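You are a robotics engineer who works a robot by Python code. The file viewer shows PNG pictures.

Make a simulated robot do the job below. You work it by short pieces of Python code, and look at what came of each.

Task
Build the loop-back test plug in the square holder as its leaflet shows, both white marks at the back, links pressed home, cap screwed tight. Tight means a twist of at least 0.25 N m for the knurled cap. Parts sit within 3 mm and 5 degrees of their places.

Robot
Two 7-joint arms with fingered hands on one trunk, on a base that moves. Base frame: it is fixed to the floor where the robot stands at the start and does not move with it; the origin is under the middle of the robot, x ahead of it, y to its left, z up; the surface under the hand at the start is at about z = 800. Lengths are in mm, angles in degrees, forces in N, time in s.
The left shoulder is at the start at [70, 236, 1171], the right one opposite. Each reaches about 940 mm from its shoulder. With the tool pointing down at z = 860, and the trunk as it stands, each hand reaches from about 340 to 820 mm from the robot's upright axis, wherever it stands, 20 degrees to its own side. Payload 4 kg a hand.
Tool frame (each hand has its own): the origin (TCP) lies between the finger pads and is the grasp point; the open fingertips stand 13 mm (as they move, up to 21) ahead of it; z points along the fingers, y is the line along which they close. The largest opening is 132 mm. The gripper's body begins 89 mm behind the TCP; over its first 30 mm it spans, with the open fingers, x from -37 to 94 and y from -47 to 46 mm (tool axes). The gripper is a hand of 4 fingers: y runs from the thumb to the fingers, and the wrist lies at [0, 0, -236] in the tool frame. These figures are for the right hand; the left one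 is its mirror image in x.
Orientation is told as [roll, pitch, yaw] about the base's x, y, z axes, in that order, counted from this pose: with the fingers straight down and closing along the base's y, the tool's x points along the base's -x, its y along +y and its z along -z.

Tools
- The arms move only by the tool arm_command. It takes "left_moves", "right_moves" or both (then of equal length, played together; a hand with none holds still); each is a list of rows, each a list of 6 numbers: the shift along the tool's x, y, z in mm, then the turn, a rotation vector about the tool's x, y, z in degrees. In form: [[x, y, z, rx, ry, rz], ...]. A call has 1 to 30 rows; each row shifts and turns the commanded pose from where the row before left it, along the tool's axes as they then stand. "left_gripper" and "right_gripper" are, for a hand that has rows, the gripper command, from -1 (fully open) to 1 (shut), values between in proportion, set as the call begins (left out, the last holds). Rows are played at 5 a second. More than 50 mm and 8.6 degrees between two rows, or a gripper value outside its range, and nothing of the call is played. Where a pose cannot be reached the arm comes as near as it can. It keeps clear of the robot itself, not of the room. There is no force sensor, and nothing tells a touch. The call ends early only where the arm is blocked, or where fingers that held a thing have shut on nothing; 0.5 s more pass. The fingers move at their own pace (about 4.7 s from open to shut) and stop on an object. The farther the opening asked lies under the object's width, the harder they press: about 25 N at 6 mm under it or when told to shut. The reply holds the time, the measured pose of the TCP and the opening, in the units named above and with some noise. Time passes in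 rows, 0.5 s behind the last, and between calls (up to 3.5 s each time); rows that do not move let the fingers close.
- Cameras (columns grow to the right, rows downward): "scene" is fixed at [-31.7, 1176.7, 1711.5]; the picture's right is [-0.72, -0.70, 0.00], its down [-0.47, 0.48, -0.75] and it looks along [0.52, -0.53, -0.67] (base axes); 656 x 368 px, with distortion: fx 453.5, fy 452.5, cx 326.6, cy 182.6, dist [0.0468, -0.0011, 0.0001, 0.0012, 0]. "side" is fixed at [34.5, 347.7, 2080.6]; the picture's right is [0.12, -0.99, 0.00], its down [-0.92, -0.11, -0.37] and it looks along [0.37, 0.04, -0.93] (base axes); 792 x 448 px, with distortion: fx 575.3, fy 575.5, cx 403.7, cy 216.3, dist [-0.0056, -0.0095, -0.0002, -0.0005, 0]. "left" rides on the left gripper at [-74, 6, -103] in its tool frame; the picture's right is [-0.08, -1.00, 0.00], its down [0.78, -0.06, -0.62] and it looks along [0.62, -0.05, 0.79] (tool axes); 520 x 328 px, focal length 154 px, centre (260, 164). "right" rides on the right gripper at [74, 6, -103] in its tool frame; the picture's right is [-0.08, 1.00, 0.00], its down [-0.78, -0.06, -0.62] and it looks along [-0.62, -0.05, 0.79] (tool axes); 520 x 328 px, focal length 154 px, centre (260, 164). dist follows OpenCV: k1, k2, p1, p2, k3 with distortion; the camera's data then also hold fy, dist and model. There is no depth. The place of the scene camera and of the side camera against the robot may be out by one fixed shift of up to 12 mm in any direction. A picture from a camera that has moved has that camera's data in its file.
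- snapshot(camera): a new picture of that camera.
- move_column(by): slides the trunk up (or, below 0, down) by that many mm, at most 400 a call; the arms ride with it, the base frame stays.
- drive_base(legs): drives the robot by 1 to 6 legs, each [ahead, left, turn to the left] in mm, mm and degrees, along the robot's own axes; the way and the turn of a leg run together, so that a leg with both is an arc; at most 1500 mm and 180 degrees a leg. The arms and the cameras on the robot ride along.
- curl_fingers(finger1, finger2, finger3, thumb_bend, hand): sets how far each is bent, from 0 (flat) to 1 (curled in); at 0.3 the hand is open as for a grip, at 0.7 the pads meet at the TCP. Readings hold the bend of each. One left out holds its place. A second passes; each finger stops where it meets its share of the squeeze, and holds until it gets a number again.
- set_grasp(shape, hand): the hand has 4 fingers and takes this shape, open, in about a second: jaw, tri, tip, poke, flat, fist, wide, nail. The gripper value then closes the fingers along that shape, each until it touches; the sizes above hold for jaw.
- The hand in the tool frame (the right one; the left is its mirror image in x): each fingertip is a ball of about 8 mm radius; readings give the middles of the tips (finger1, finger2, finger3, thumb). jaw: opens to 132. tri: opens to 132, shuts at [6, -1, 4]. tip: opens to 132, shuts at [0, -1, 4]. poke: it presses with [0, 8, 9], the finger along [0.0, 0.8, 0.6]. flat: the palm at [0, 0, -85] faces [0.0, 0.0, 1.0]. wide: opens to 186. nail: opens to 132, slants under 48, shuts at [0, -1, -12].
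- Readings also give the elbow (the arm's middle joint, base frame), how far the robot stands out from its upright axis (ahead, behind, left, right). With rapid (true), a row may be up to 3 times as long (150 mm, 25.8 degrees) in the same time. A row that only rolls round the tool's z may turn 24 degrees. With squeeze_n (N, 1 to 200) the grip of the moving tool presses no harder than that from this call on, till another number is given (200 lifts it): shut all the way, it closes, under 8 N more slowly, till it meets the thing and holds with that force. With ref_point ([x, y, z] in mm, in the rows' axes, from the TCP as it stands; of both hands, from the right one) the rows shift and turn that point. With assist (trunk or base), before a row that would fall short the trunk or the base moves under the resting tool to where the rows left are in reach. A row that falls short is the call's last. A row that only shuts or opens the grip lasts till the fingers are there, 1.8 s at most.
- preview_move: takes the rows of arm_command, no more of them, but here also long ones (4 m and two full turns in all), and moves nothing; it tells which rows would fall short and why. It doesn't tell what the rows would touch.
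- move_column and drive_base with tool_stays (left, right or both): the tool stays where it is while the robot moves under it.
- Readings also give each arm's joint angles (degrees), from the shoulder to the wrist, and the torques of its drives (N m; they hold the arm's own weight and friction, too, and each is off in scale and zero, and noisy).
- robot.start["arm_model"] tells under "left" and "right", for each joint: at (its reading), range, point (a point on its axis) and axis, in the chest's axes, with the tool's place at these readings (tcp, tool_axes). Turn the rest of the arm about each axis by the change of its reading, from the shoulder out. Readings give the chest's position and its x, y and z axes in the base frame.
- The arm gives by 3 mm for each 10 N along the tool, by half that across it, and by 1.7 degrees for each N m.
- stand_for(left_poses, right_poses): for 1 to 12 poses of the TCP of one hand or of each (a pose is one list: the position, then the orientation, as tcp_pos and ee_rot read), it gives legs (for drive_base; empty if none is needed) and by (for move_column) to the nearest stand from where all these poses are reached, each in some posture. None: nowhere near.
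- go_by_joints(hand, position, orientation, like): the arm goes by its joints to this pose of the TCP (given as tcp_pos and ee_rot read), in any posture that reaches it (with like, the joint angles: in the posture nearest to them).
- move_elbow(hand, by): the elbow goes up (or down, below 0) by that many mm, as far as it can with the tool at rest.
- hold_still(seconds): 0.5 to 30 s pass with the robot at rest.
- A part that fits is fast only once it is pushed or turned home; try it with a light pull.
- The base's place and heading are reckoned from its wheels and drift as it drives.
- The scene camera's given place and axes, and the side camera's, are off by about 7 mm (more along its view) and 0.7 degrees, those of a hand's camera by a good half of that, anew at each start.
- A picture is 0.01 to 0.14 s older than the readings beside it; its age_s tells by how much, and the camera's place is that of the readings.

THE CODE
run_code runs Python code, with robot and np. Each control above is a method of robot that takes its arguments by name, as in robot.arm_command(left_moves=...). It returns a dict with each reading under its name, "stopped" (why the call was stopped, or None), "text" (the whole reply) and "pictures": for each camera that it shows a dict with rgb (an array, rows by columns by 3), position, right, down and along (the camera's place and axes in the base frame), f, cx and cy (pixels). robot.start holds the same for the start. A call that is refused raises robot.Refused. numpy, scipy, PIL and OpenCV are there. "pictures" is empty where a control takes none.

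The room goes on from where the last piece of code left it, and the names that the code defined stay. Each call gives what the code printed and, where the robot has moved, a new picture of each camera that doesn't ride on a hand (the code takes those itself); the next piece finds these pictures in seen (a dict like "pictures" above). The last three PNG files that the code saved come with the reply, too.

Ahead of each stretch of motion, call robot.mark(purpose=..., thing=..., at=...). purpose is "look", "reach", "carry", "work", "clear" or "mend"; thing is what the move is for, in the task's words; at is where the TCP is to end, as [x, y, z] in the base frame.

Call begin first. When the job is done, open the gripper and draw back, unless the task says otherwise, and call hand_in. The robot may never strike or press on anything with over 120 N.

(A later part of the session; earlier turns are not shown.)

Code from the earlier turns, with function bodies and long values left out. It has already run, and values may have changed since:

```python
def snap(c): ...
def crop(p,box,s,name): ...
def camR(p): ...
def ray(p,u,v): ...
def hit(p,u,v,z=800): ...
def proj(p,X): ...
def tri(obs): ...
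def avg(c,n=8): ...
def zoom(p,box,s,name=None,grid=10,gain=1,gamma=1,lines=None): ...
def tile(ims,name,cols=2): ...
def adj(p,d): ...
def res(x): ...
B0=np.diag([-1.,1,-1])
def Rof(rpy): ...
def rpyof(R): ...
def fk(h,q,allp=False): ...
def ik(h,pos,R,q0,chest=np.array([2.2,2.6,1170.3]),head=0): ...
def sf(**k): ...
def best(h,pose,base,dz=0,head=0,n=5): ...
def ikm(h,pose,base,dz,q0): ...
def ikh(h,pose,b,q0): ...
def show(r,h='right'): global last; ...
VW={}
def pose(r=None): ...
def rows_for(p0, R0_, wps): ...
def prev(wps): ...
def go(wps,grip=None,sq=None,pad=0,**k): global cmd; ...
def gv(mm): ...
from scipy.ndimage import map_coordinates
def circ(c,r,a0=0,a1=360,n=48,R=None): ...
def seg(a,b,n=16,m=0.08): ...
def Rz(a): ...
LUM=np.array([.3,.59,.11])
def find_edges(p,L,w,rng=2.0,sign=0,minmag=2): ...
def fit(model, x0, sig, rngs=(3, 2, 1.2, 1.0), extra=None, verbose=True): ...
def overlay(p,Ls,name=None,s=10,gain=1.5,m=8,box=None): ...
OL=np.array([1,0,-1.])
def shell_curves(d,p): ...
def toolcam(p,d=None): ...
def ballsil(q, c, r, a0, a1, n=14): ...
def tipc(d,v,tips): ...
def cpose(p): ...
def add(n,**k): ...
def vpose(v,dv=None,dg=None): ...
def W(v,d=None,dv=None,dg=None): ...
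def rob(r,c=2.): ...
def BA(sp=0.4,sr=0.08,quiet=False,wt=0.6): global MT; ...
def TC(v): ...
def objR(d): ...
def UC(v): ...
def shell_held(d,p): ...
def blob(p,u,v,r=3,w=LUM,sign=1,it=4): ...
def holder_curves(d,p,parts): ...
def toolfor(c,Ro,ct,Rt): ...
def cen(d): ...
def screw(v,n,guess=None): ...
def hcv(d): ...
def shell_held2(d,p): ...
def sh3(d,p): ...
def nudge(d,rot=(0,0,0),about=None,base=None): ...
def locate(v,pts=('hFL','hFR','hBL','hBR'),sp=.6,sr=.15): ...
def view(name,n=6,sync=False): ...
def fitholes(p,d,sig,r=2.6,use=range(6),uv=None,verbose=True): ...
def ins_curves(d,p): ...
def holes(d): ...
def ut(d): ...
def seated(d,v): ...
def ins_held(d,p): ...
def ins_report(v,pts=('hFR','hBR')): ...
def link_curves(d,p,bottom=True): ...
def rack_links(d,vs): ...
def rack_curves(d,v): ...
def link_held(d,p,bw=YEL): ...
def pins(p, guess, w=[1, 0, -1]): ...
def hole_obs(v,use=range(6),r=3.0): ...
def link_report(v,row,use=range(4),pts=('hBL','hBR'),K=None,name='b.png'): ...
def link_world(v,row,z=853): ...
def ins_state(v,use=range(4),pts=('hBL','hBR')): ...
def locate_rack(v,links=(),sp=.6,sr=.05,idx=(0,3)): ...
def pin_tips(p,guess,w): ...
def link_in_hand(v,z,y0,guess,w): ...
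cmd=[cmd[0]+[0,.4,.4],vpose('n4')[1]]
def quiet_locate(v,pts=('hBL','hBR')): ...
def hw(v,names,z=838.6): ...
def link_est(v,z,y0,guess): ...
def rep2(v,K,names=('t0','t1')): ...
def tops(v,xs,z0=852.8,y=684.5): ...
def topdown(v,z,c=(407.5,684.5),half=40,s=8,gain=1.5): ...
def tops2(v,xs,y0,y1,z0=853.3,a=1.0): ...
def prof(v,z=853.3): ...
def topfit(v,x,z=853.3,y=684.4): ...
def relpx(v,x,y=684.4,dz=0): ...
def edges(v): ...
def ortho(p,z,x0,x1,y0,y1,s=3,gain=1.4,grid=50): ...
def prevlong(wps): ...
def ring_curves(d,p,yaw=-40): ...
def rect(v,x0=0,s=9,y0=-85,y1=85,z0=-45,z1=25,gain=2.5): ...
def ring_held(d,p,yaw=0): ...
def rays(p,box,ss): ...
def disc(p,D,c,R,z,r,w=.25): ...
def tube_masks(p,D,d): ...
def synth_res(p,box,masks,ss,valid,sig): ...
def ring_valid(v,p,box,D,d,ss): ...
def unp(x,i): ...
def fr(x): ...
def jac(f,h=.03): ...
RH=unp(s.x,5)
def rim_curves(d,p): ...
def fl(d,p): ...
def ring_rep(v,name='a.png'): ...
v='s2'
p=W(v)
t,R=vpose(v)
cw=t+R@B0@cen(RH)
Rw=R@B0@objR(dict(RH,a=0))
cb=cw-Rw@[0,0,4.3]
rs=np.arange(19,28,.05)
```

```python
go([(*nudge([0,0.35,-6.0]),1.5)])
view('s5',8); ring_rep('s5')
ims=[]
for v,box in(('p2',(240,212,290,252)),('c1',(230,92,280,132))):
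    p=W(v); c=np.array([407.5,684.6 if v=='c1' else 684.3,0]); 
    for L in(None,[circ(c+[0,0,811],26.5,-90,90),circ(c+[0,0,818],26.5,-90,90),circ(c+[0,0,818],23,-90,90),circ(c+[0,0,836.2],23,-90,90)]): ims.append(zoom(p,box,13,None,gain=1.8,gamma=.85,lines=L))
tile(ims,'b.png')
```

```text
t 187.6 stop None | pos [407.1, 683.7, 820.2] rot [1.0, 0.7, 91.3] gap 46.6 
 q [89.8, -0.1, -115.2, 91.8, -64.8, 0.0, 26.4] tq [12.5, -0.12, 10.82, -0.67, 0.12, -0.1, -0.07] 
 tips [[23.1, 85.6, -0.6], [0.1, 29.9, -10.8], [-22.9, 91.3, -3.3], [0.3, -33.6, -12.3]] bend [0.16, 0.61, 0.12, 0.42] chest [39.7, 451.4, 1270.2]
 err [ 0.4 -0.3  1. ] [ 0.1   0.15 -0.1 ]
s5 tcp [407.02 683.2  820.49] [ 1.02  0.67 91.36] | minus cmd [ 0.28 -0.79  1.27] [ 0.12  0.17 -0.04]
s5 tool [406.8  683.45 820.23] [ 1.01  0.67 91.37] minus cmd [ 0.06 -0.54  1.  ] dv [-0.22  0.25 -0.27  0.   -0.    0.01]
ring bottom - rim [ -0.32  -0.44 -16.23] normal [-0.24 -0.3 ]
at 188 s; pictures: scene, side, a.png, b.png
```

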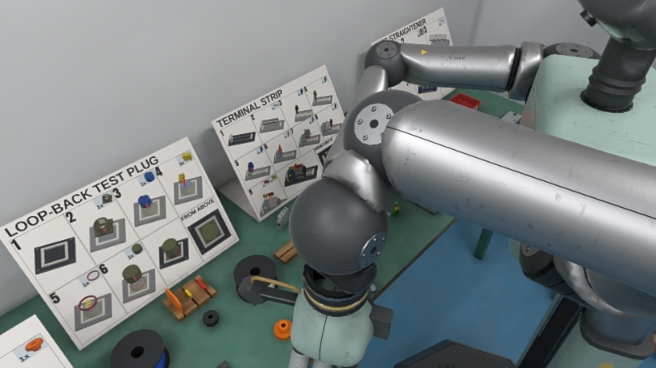

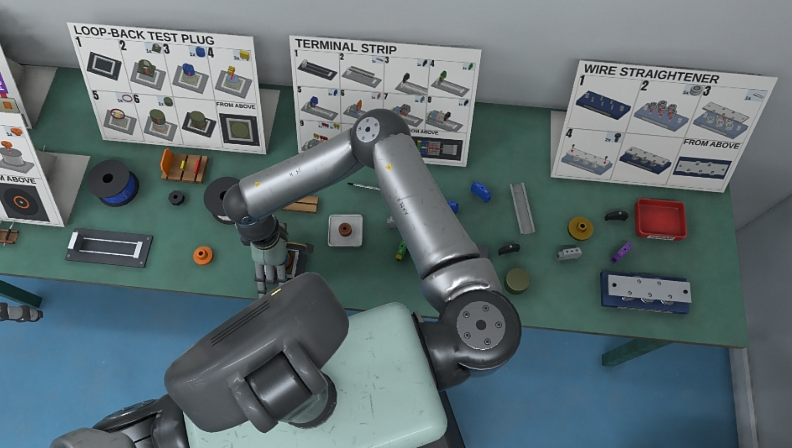

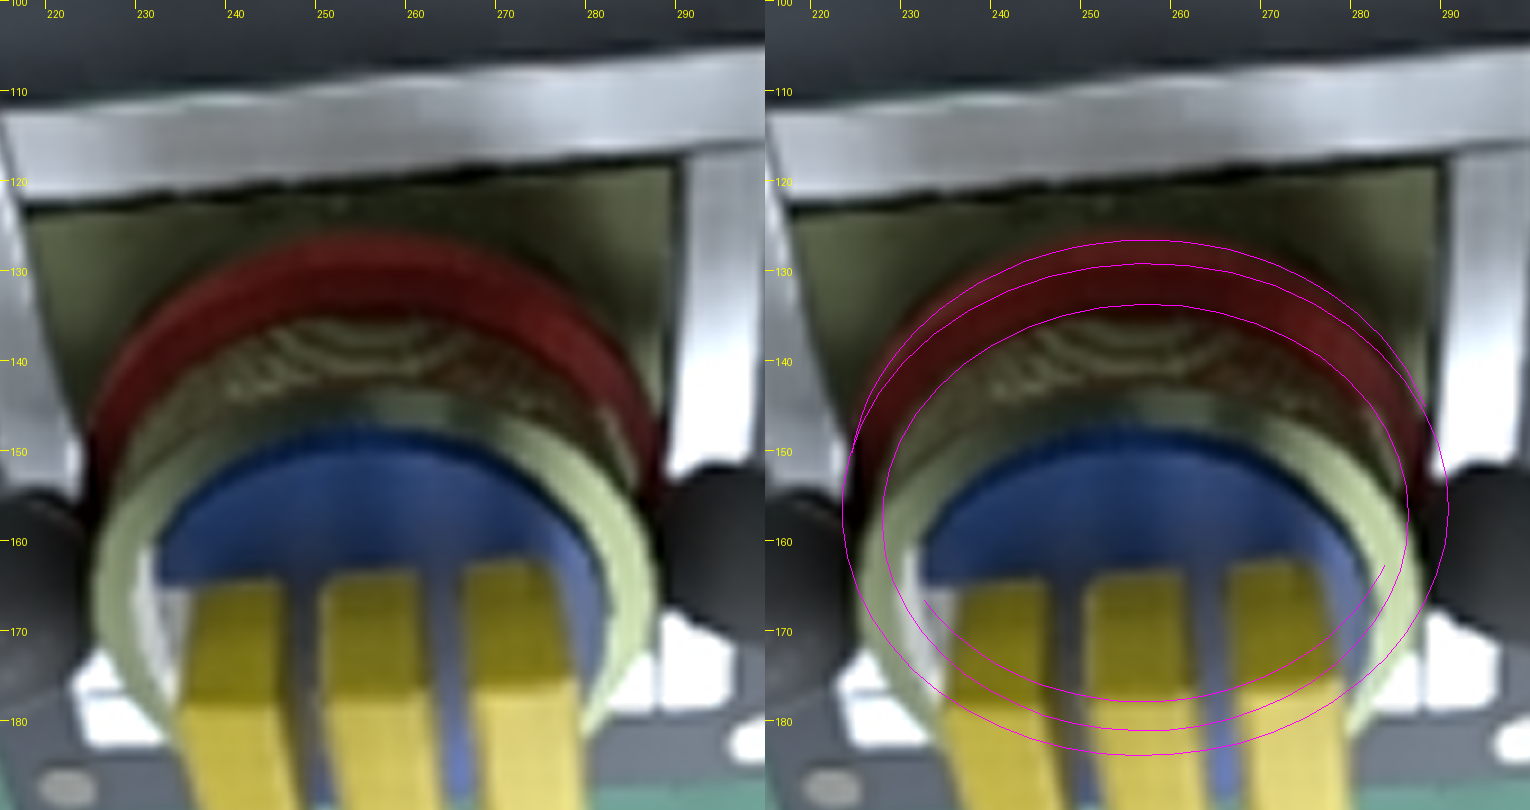

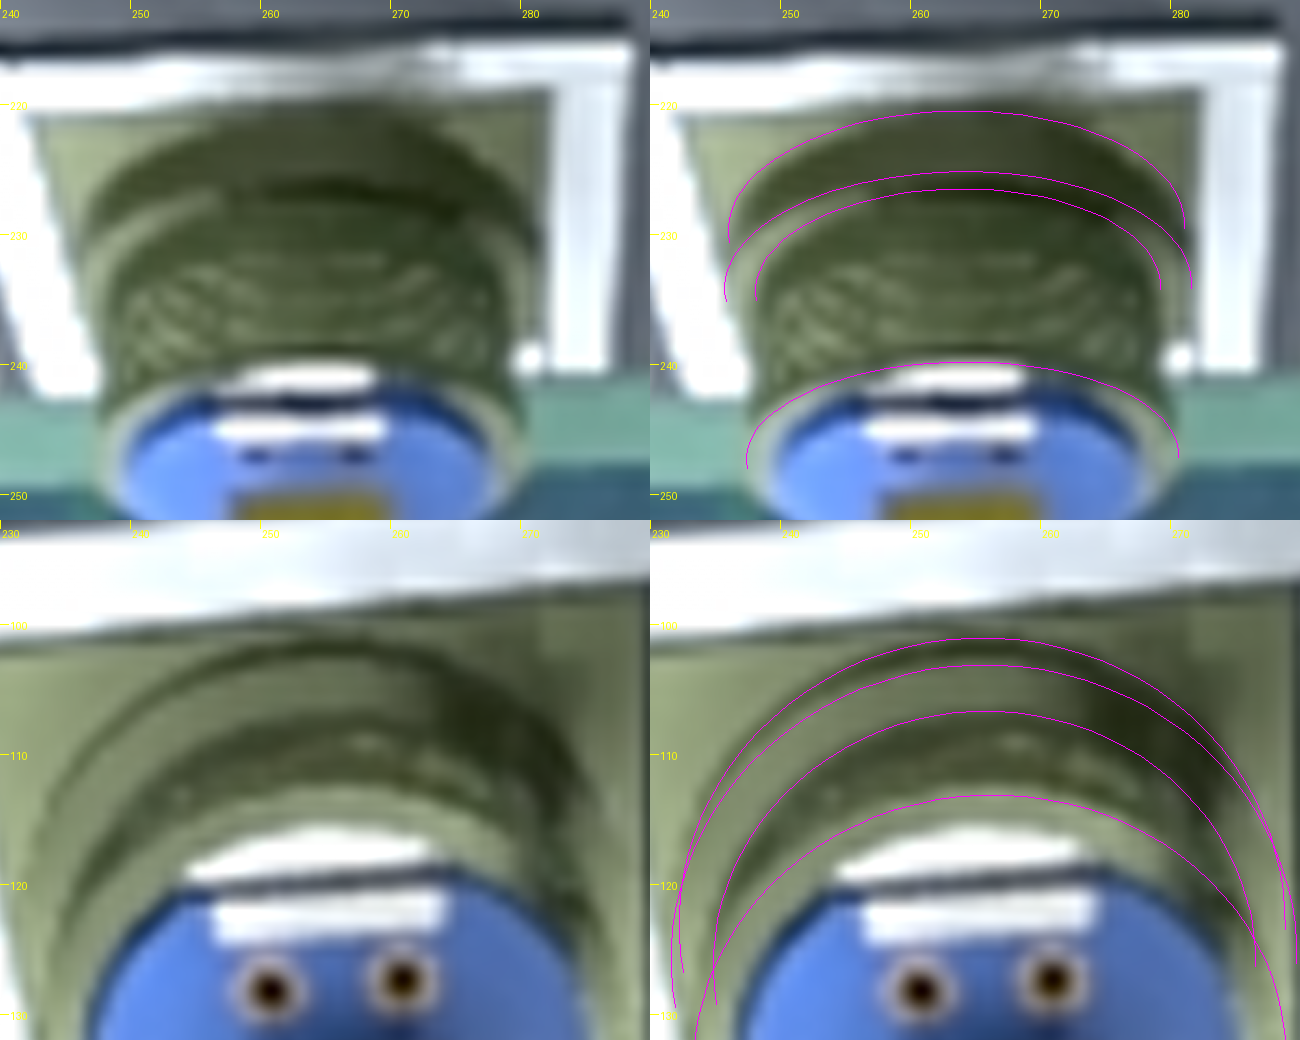

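```python
go([(*nudge([0.2,0.1,-1.6]),0.8)])
view('s6',4); quiet_locate('s6',pts=('hFR','hBR'))
robot.mark(purpose='clear',thing='O-ring',at=[407.,683.6,885.])
go([(*nudge([0,0,2.2]),2.2)])
go([(cmd[0],cmd[1],5)],grip=gv(57))
view('s7',6); quiet_locate('s7',pts=('hFR','hBR'))
tile([zoom(VW[v],(200,100,315,190),7,None,grid=10,gain=1.8,gamma=.85) for v in('s6','s7')],'a.png')
```

```text
t 188.2 stop None | pos [407.4, 683.6, 819.7] rot [0.9, 0.5, 91.4] gap 46.8 
 q [89.7, -0.1, -115.2, 91.8, -64.7, -0.1, 26.4] tq [11.76, 0.03, 9.26, -0.23, -0.02, -0.15, -0.01] 
 tips [[23.1, 85.6, -0.6], [0.1, 29.9, -10.8], [-22.9, 91.3, -3.3], [0.2, -32.6, -11.7]] bend [0.16, 0.6, 0.12, 0.42] chest [39.4, 451.3, 1270.3]
 err [ 0.5 -0.5  2.1] [ 0.3   0.06 -0.  ]
s6 tcp [407.09 683.25 819.68] [ 0.92  0.55 91.38] | minus cmd [ 0.16 -0.84  2.06] [ 0.25  0.07 -0.02]
s6 tool [407.45 683.8  819.47] [ 0.91  0.54 91.39] minus cmd [ 0.52 -0.3   1.85] dv [ 0.36  0.54 -0.21  0.   -0.    0.01]
t 188.7 stop None | pos [407.0, 683.5, 819.2] rot [1.0, 0.6, 91.4] gap 46.8 
 q [89.8, -0.1, -115.2, 91.9, -64.8, 0.0, 26.4] tq [12.03, 0.6, 10.54, -0.15, -0.01, 0.01, -0.15] 
 tips [[23.1, 85.6, -0.6], [0.1, 29.9, -10.8], [-22.9, 91.3, -3.3], [0.2, -32.6, -11.7]] bend [0.16, 0.6, 0.12, 0.42] chest [39.6, 451.5, 1270.1]
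 err [ 0.1 -0.6 -0.6] [ 0.2   0.15 -0.  ]
t 190.4 stop None | pos [407.2, 683.4, 818.9] rot [1.2, 0.6, 91.3] gap 57.0 
 q [89.7, 0.0, -115.2, 91.8, -64.8, 0.0, 26.3] tq [12.32, 0.22, 10.47, 0.35, 0.11, 0.01, -0.08] 
 tips [[23.6, 100.4, -9.3], [-0.6, 36.9, -3.3], [-23.0, 100.6, -10.7], [-0.3, -38.3, -6.3]] bend [0.03, 0.54, 0.02, 0.42] chest [39.9, 451.5, 1270.2]
 err [ 0.3 -0.7 -0.9] [ 0.19  0.35 -0.1 ]
s7 tcp [406.86 682.7  819.29] [ 1.17  0.62 91.33] | minus cmd [-0.08 -1.39 -0.53] [ 0.17  0.33 -0.08]
s7 tool [408.03 683.58 819.5 ] [ 1.16  0.62 91.36] minus cmd [ 1.09 -0.52 -0.32] dv [ 1.17  0.87  0.21  0.   -0.01  0.03]
at 190 s; pictures: scene, side, a.png
```

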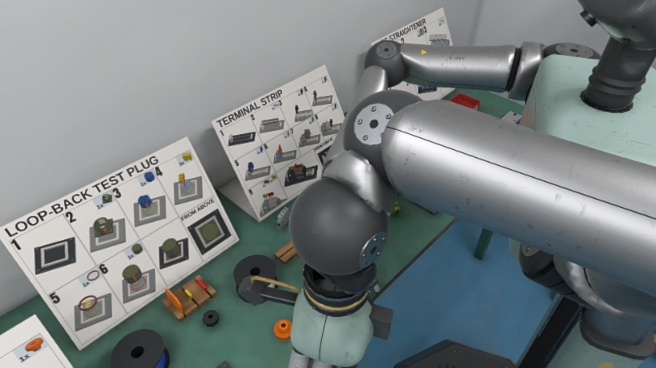

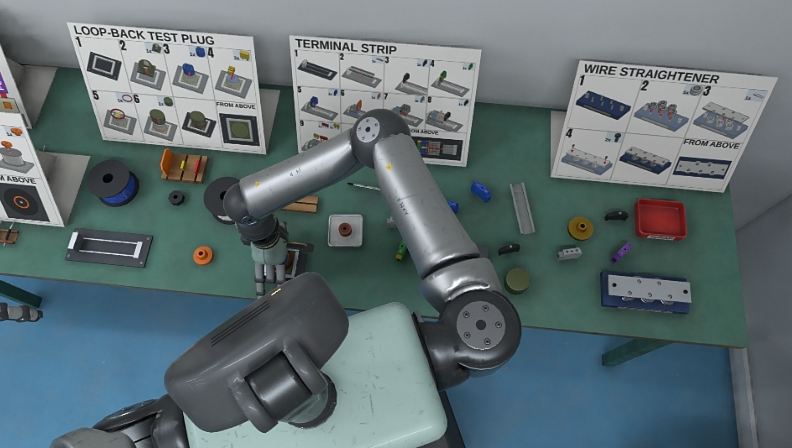

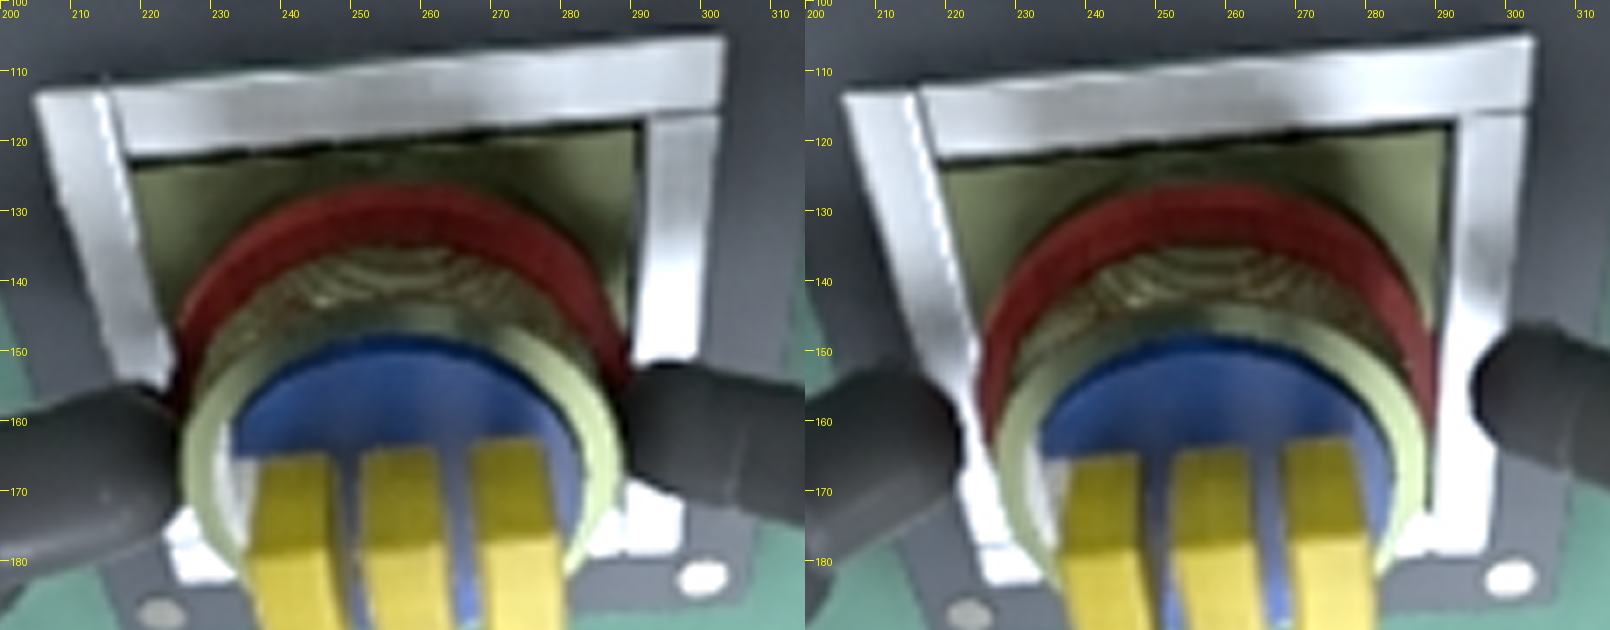

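```python
ims=[]
for v in('r1','r3','r6'):
    p=W(v); ims.append(zoom(p,(290,0,520,110),5,None,gain=1.8,gamma=.85,grid=20,lines=[circ([425,143.6,801],27,n=120),circ([425,143.6,836],27,n=120)]))
tile(ims,'a.png',cols=1)
c=cmd[0].copy()
path=[(c+[0,0,65],cmd[1],25),((515,490,918),[0,0,120],45),((580,290,925),[0,0,150],45),((505,160,905),[0,0,175],45),((425,143.6,885),[0,0,180],40),((425,143.6,824),[0,0,180],40)]
r=prevlong(path)
r=prevlong(path+[((425,143.6,890),[0,0,180],40),((505,160,910),[0,0,190],45),((580,290,925),[0,0,215],45),((515,490,925),[0,0,245],45),((407.6,684.7,900),[0,0,280],45),((407.6,684.7,855),[0,0,280],45),((407.6,684.7,850),[0,0,170],45),((407.6,684.7,850),[0,0,60],45),((407.6,684.7,850),[0,0,-48],45)])
```

```text
every row is in reach
right fingertips at the last pose, as now bent (base frame): [[449.0, 42.0, 833.0], [426.0, 106.0, 827.0], [403.0, 42.0, 834.0], [426.0, 181.0, 830.0]]
every row is in reach
right fingertips at the last pose, as now bent (base frame): [[468.0, 769.0, 860.0], [436.0, 709.0, 854.0], [499.0, 735.0, 861.0], [380.0, 659.0, 857.0]]
at 190 s; pictures: scene, side, a.png
```

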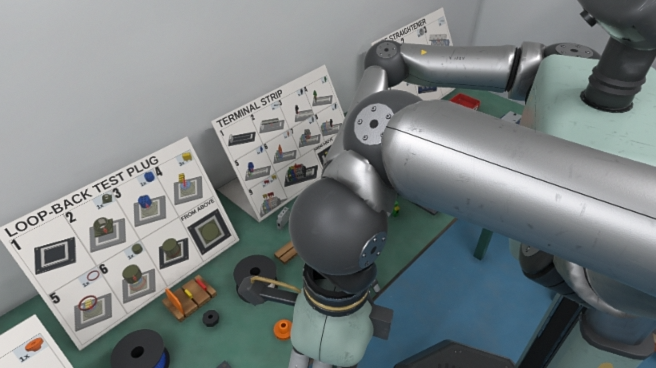

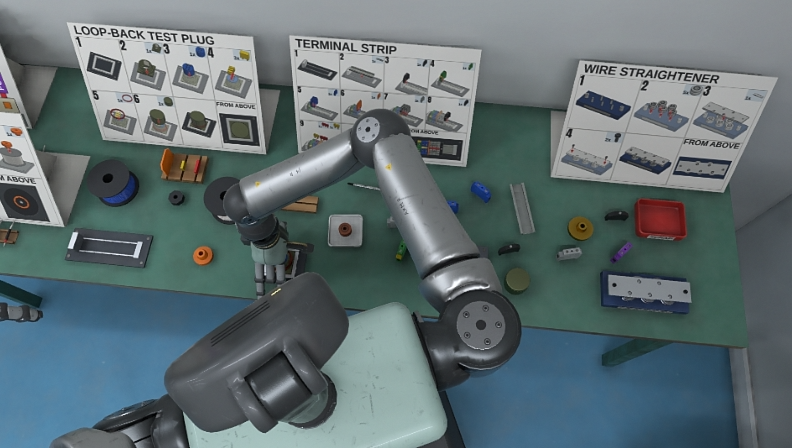

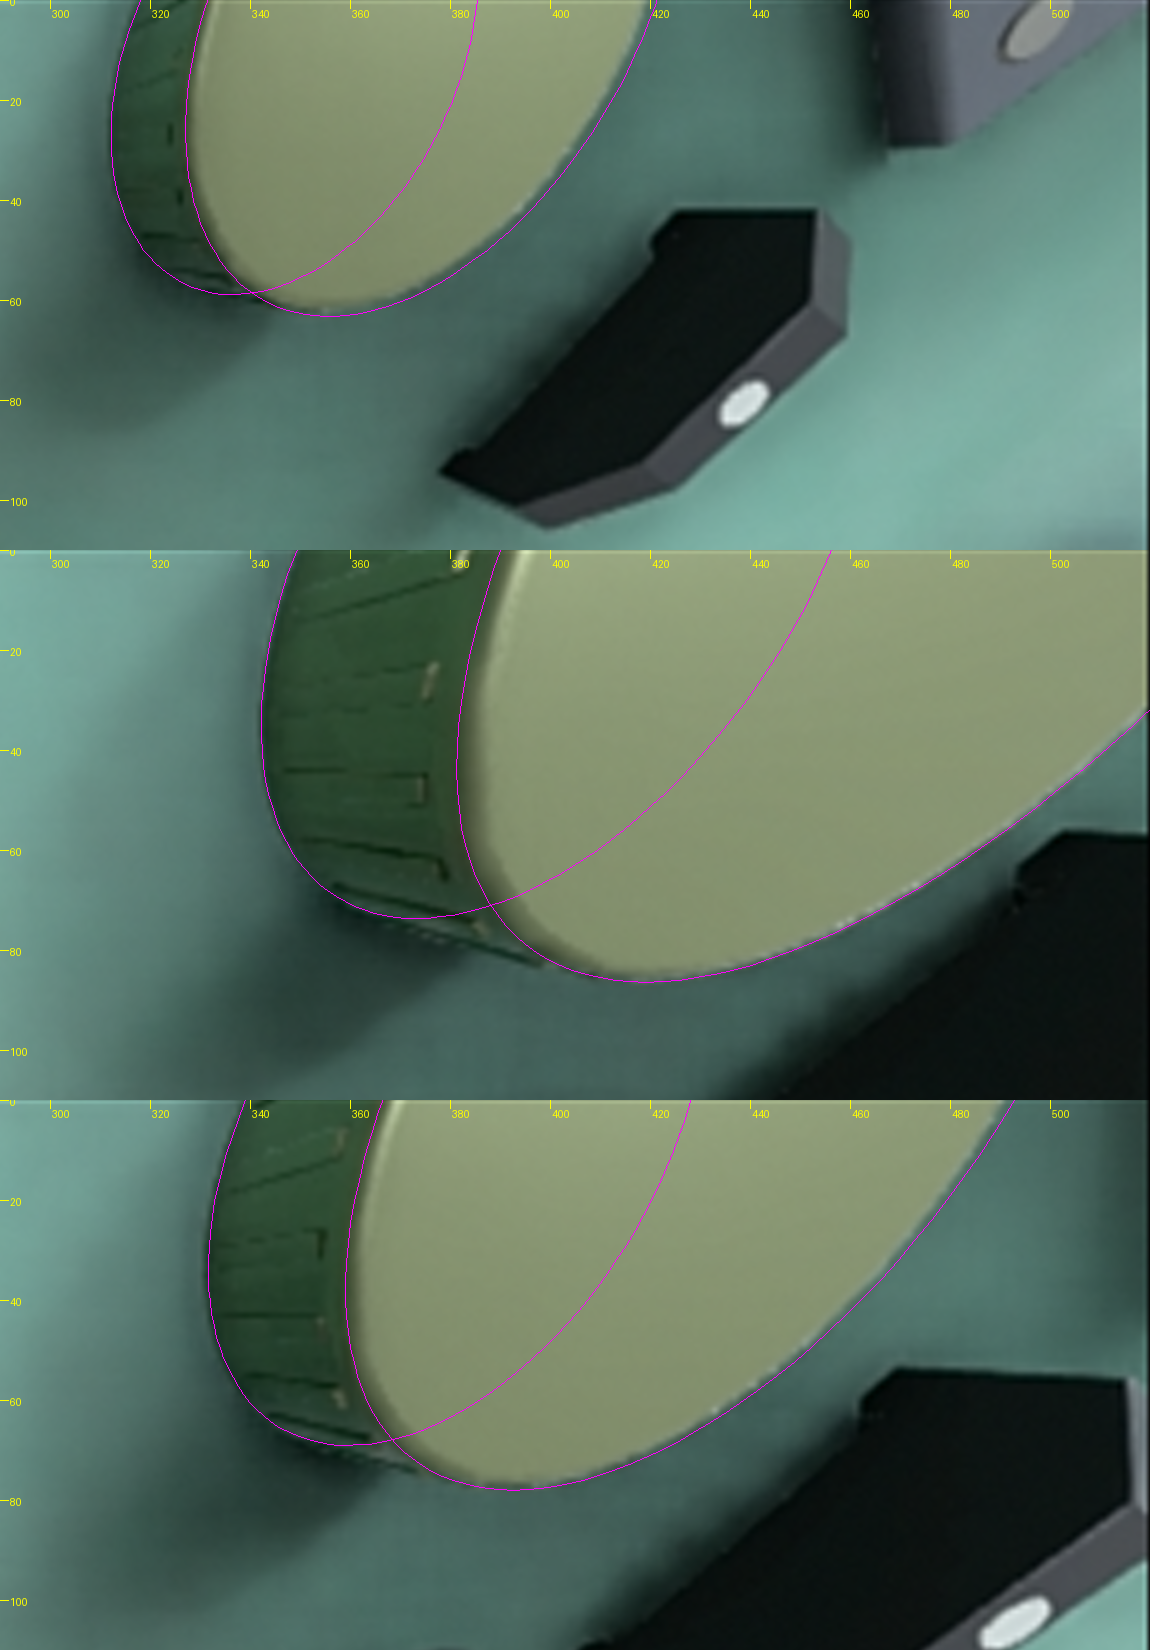

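```python
c=cmd[0].copy()
go([(c+[0.2,0,10],cmd[1],5),(c+[0,0,46],cmd[1],12),(c+[8,-14,72],[0,0,95],26)])
view('s8',6); quiet_locate('s8',pts=('hFR','hBR'))
robot.mark(purpose='reach',thing='knurled cap',at=[425,143.6,824.])
show(robot.set_grasp(shape='jaw',hand='right'))
path=[((455,600,912),[0,0,105],40),((515,490,920),[0,0,120],44),((580,290,925),[0,0,150],44),((505,160,905),[0,0,174],40),((437,145,888),[0,0,180],26),((425,143.6,874),[0,0,180],10)]
prev(path); go(path,grip=gv(76),sq=10)
view('t1',8)
zoom(VW['s8'],(200,80,320,180),9,'a.png',grid=10,gain=1.6,gamma=.9)
p=W('t1'); zoom(p,(130,40,390,220),5,'b.png',grid=20,gain=1.6,gamma=.9,lines=[circ([425,143.6,801],27,n=120),circ([425,143.6,836],27,n=120)])
```

```text
t 192.7 stop None | pos [416.1, 669.4, 892.2] rot [-0.1, 0.0, 95.0] gap 56.8 
 q [97.8, 4.3, -110.8, 100.8, -68.8, 3.8, 26.8] tq [11.78, -0.35, 10.69, -1.13, 0.15, 0.13, -0.04] 
 tips [[23.7, 102.9, -12.1], [-0.6, 36.9, -3.3], [-23.7, 101.3, -11.7], [-1.0, -37.2, -7.0]] bend [0.0, 0.54, 0.01, 0.42] chest [39.8, 450.5, 1270.1]
 err [ 1.2 -0.7  0.4] [ 0.01 -0.1  -0.  ]
s8 tcp [414.91 669.41 892.52] [-7.000e-02  3.000e-02  9.507e+01] | minus cmd [-0.02 -0.68  0.69] [-0.02 -0.08  0.07]
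s8 tool [415.33 669.34 892.27] [-8.000e-02  3.000e-02  9.507e+01] minus cmd [ 0.4  -0.76  0.45] dv [ 0.42 -0.07 -0.25  0.   -0.   -0.  ]
t 193.6 stop None | pos [416.0, 669.6, 891.8] rot [-0.1, 0.0, 95.0] gap 126.3 
 q [97.8, 4.2, -110.8, 100.8, -68.8, 3.8, 26.8] tq [12.35, 0.9, 10.92, -0.65, 0.11, -0.04, -0.14] 
 tips [[22.9, 76.0, 5.1], [0.2, 70.5, 6.0], [-23.0, 74.9, 5.6], [0.2, -71.6, 4.1]] bend [0.29, 0.32, 0.29, 0.33] chest [39.8, 450.9, 1270.1]
20 rows: every row is in reach
right fingertips at the last pose, as now bent (base frame): [[449.0, 68.0, 868.0], [426.0, 72.0, 867.0], [403.0, 68.0, 868.0], [426.0, 215.0, 869.0]]
t 198.8 stop None | pos [425.2, 142.4, 870.7] rot [-0.3, -0.1, 179.8] gap 77.1 
 q [79.7, 110.1, -103.7, 138.8, -71.2, -14.8, -128.0] tq [0.34, 2.41, 8.51, 1.56, 0.07, -0.04, -0.09] 
 tips [[22.8, 46.6, 6.1], [-0.4, 45.6, 4.8], [-22.7, 45.8, 5.3], [0.7, -47.7, 4.1]] bend [0.47, 0.47, 0.47, 0.47] chest [39.0, 448.1, 1269.0]
 err [ 0.2 -1.2 -3.3] [ 0.3  0.1 -0.2]
t1 tcp [425.2  143.03 871.53] [-2.8000e-01 -2.0000e-02  1.7982e+02] | minus cmd [ 0.2  -0.57 -2.47] [ 0.28  0.02 -0.18]
at 199 s; pictures: scene, side, a.png, b.png
```

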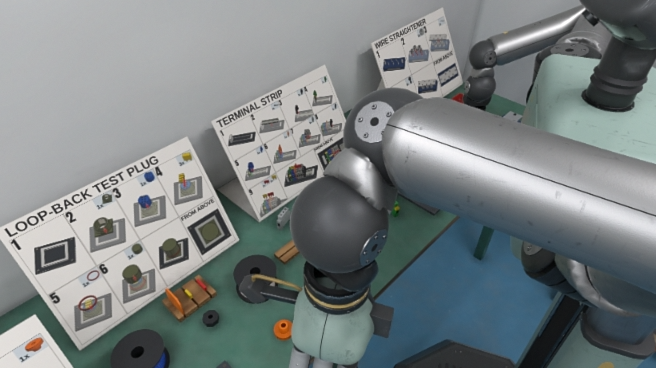

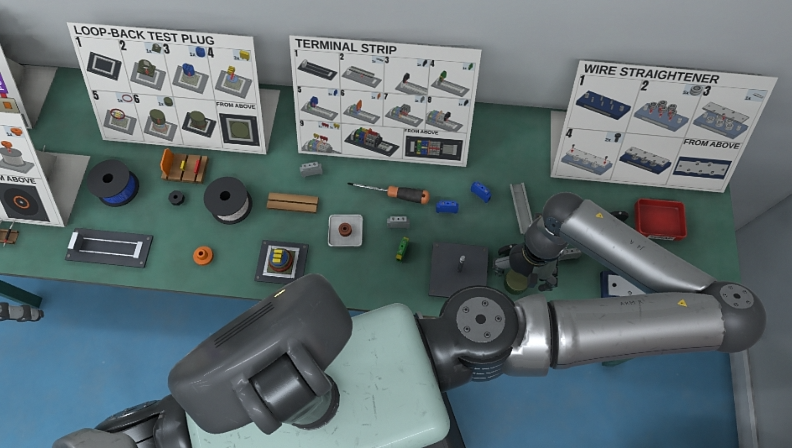

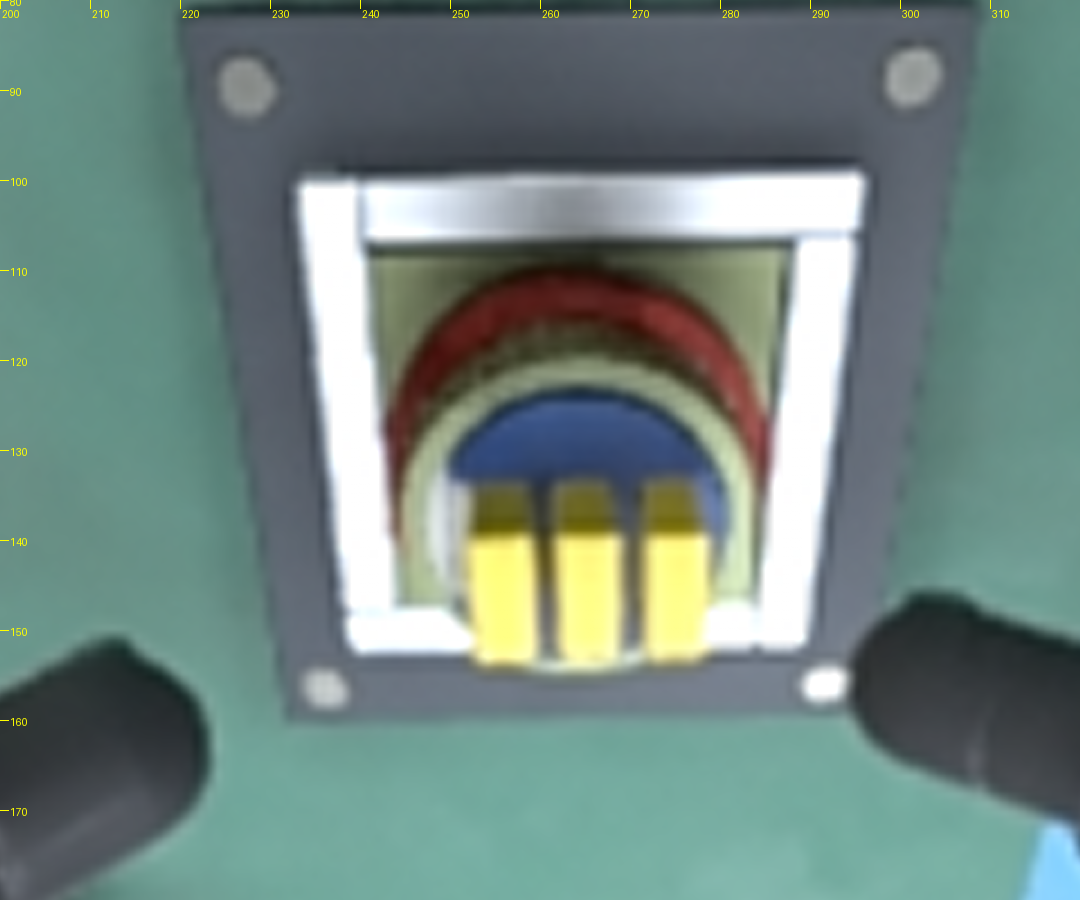

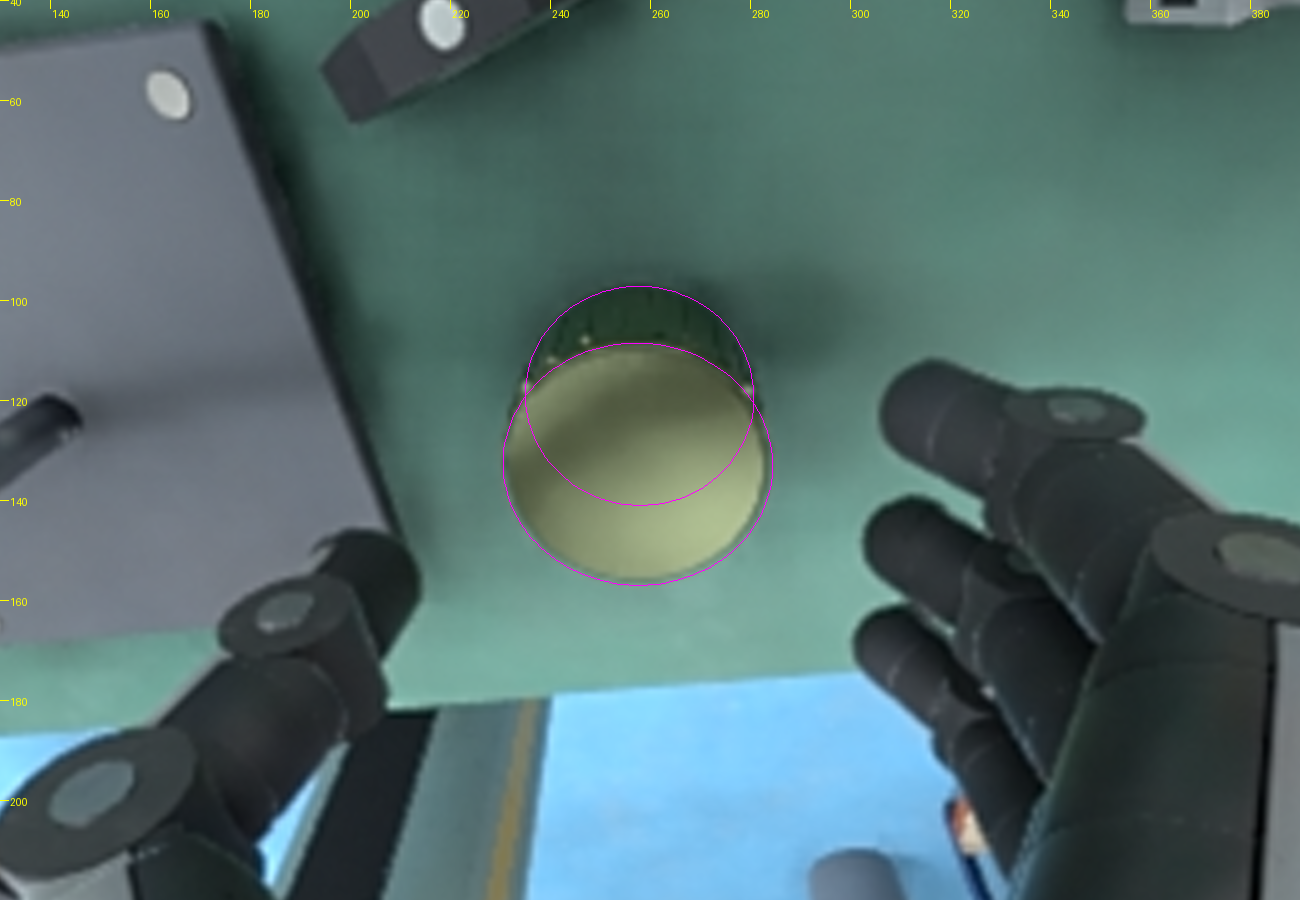

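```python
go([(*nudge([-.2,0.6,-36]),12),(*nudge([-.2,0.6,-48.5]),6.5)],grip=gv(66),sq=10)
view('t2',8)
def cap_curves(d,p,yaw=0,held=False):
    # d: centre of the bottom rim; local -x points to the camera
    c=cen(d);R=objR(dict(d,a=yaw)); top=c+R@[0,0,d['H']]
    o=[(p,circ(c,d['rb'],122,238,40,R),LUM,0),(p,circ(top,d['rt'],-75,45 if held else 75,50,R),OL,0),(p,circ(top,d['rn'],135 if held else 110,250,40,R),OL,0)]
    return o
print(OL,LUM)
def mdl(d):
    o=[]
    for v in('t1','t2'): o+=cap_curves(dict(d,x=d['x'+v],y=d['y'+v],z=d['z']+(0 if v=='t2' else -d['dz'])),UC(v))
    return o
dz=vpose('t1')[0][2]-vpose('t2')[0][2]; print(dz)
CP=fit(mdl,dict(xt1=0,yt1=-.6,xt2=0,yt2=0,z=801-vpose('t2')[0][2],dz=dz,H=35,rb=27,rt=26.3,rn=26.3),dict(xt1=2,yt1=2,xt2=2,yt2=2,z=2,dz=.5,H=2,rb=1,rt=1,rn=1),rngs=(2.5,1.5,1,.8))
u=UC('t2'); C2=dict(CP,x=CP['xt2'],y=CP['yt2'])
zoom(u,(185,95,335,205),8,'a.png',grid=10,gain=1.6,gamma=.9,lines=[c[1] for c in cap_curves(C2,u)])
```

```text
t 200.3 stop None | pos [425.7, 144.0, 824.6] rot [-0.3, -0.2, 179.8] gap 66.5 
 q [75.8, 105.6, -111.3, 133.8, -60.5, -20.3, -131.8] tq [0.91, 4.48, 7.47, 2.64, 0.09, -0.14, -0.03] 
 tips [[23.2, 41.7, 5.8], [0.0, 41.2, 5.3], [-23.2, 41.3, 5.1], [0.2, -42.8, 4.6]] bend [0.5, 0.5, 0.5, 0.49] chest [39.3, 448.1, 1268.9]
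 err [ 0.9 -0.2 -0.9] [ 0.3  0.2 -0.2]
t2 tcp [424.99 143.8  824.52] [-2.4000e-01 -1.1000e-01  1.7987e+02] | minus cmd [ 0.19 -0.4  -0.98] [ 0.24  0.11 -0.13]
[ 1.  0. -1.] [0.3  0.59 0.11]
47.01284947600038
xt1=0.09±0.80 yt1=-0.70±0.09 xt2=-0.43±0.80 yt2=0.25±0.08 z=-26.25±1.45 dz=46.54±0.51 H=36.32±0.57 rb=26.71±0.30 rt=26.32±0.30 rn=26.97±0.30
  curves: [(40, 0.1), (50, 0.01), (36, 0.21), (38, 0.1), (50, 0.1), (36, 0.22)]
at 200 s; pictures: scene, side, a.png
```

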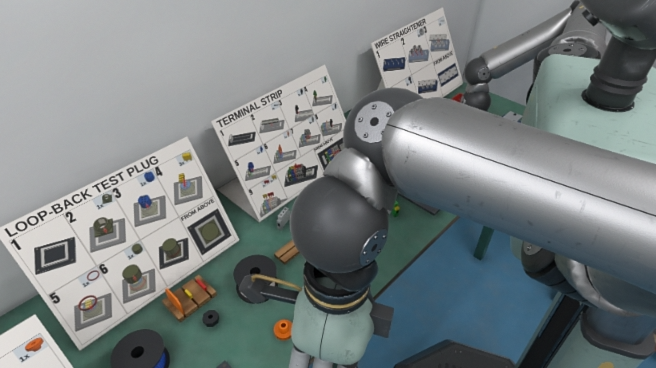

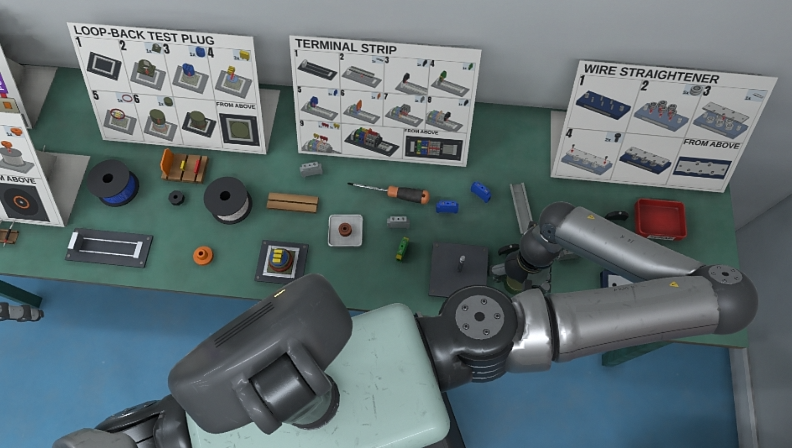

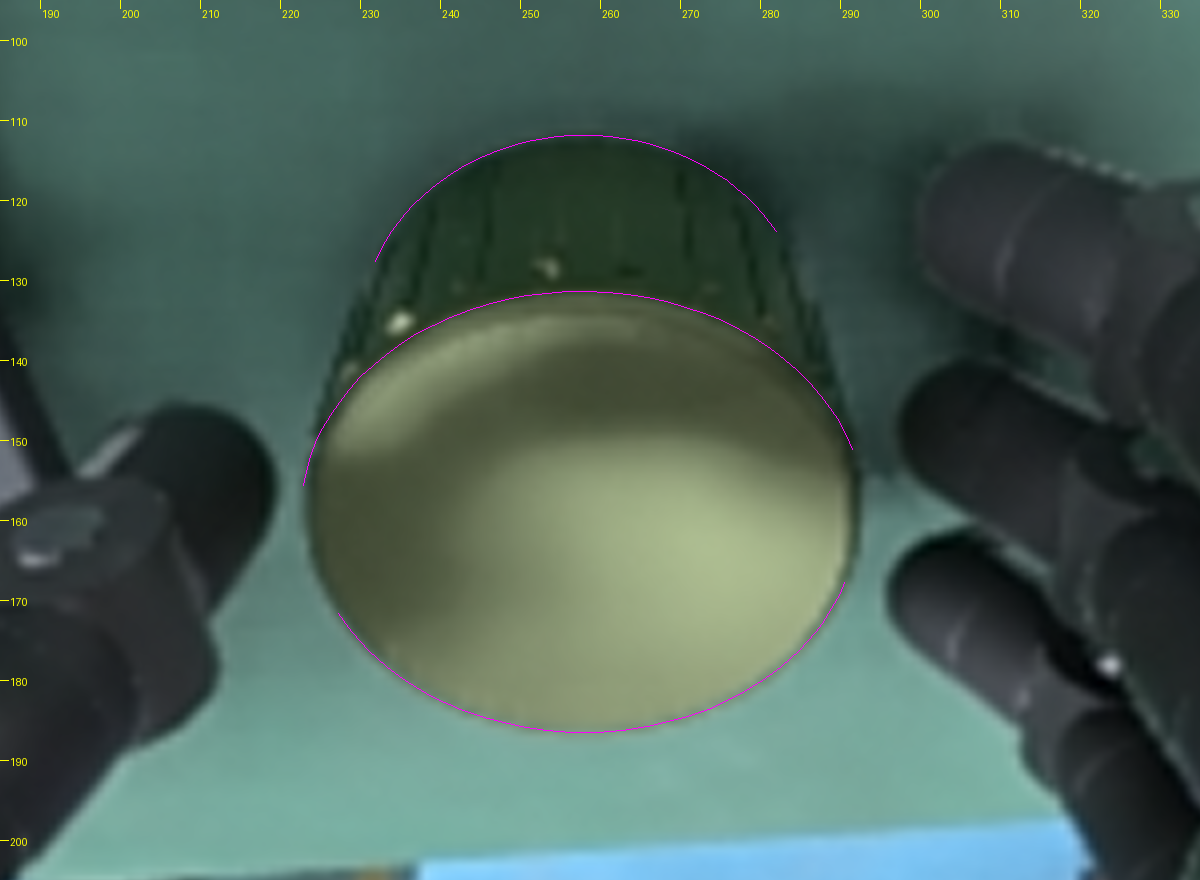

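```python
go([(cmd[0],cmd[1],5)],grip=1,sq=12,pad=3)
view('t3',6)
robot.mark(purpose='carry',thing='knurled cap',at=[407.5,685.,858.])
go([(*nudge([0,0,6]),6),(*nudge([0,0,45]),13)])
view('t4',8)
tile([zoom(UC(v),(200,95,320,205),7,None,grid=10,gain=1.6,gamma=.9,lines=[c[1] for c in cap_curves(C2,u)]) for v in('t3','t4')],'a.png')
```

```text
t 202.9 stop None | pos [425.6, 144.3, 823.1] rot [-0.3, -0.1, 179.8] gap 42.6 
 q [75.7, 105.6, -111.4, 133.7, -60.3, -20.3, -132.0] tq [0.91, 3.48, 8.21, 3.16, 0.04, -0.19, 0.03] 
 tips [[22.7, 22.3, 5.0], [-0.1, 33.5, 4.9], [-23.4, 24.5, 5.7], [-0.3, -33.9, 3.7]] bend [0.61, 0.55, 0.6, 0.55] chest [39.3, 448.1, 1268.9]
 err [ 0.8  0.1 -2.4] [ 0.3  0.1 -0.2]
t3 tcp [425.23 144.43 823.26] [-2.6000e-01 -1.0000e-02  1.7984e+02] | minus cmd [ 0.43  0.23 -2.24] [ 0.26  0.01 -0.16]
t 204.2 stop None | pos [425.0, 144.5, 869.0] rot [-0.3, -0.1, 179.8] gap 42.6 
 q [80.6, 109.7, -105.4, 138.5, -70.8, -15.6, -128.2] tq [-0.02, 1.96, 8.68, 1.95, 0.05, 0.04, -0.05] 
 tips [[22.7, 22.3, 5.0], [-0.1, 33.5, 4.9], [-23.4, 24.5, 5.7], [-0.3, -33.9, 3.7]] bend [0.61, 0.55, 0.6, 0.55] chest [40.1, 448.4, 1271.1]
 err [ 0.2  0.3 -1.5] [ 0.3  0.1 -0.2]
t4 tcp [424.83 144.01 869.08] [-2.9000e-01 -6.0000e-02  1.7985e+02] | minus cmd [ 0.03 -0.19 -1.42] [ 0.29  0.06 -0.16]
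at 204 s; pictures: scene, side, a.png
```

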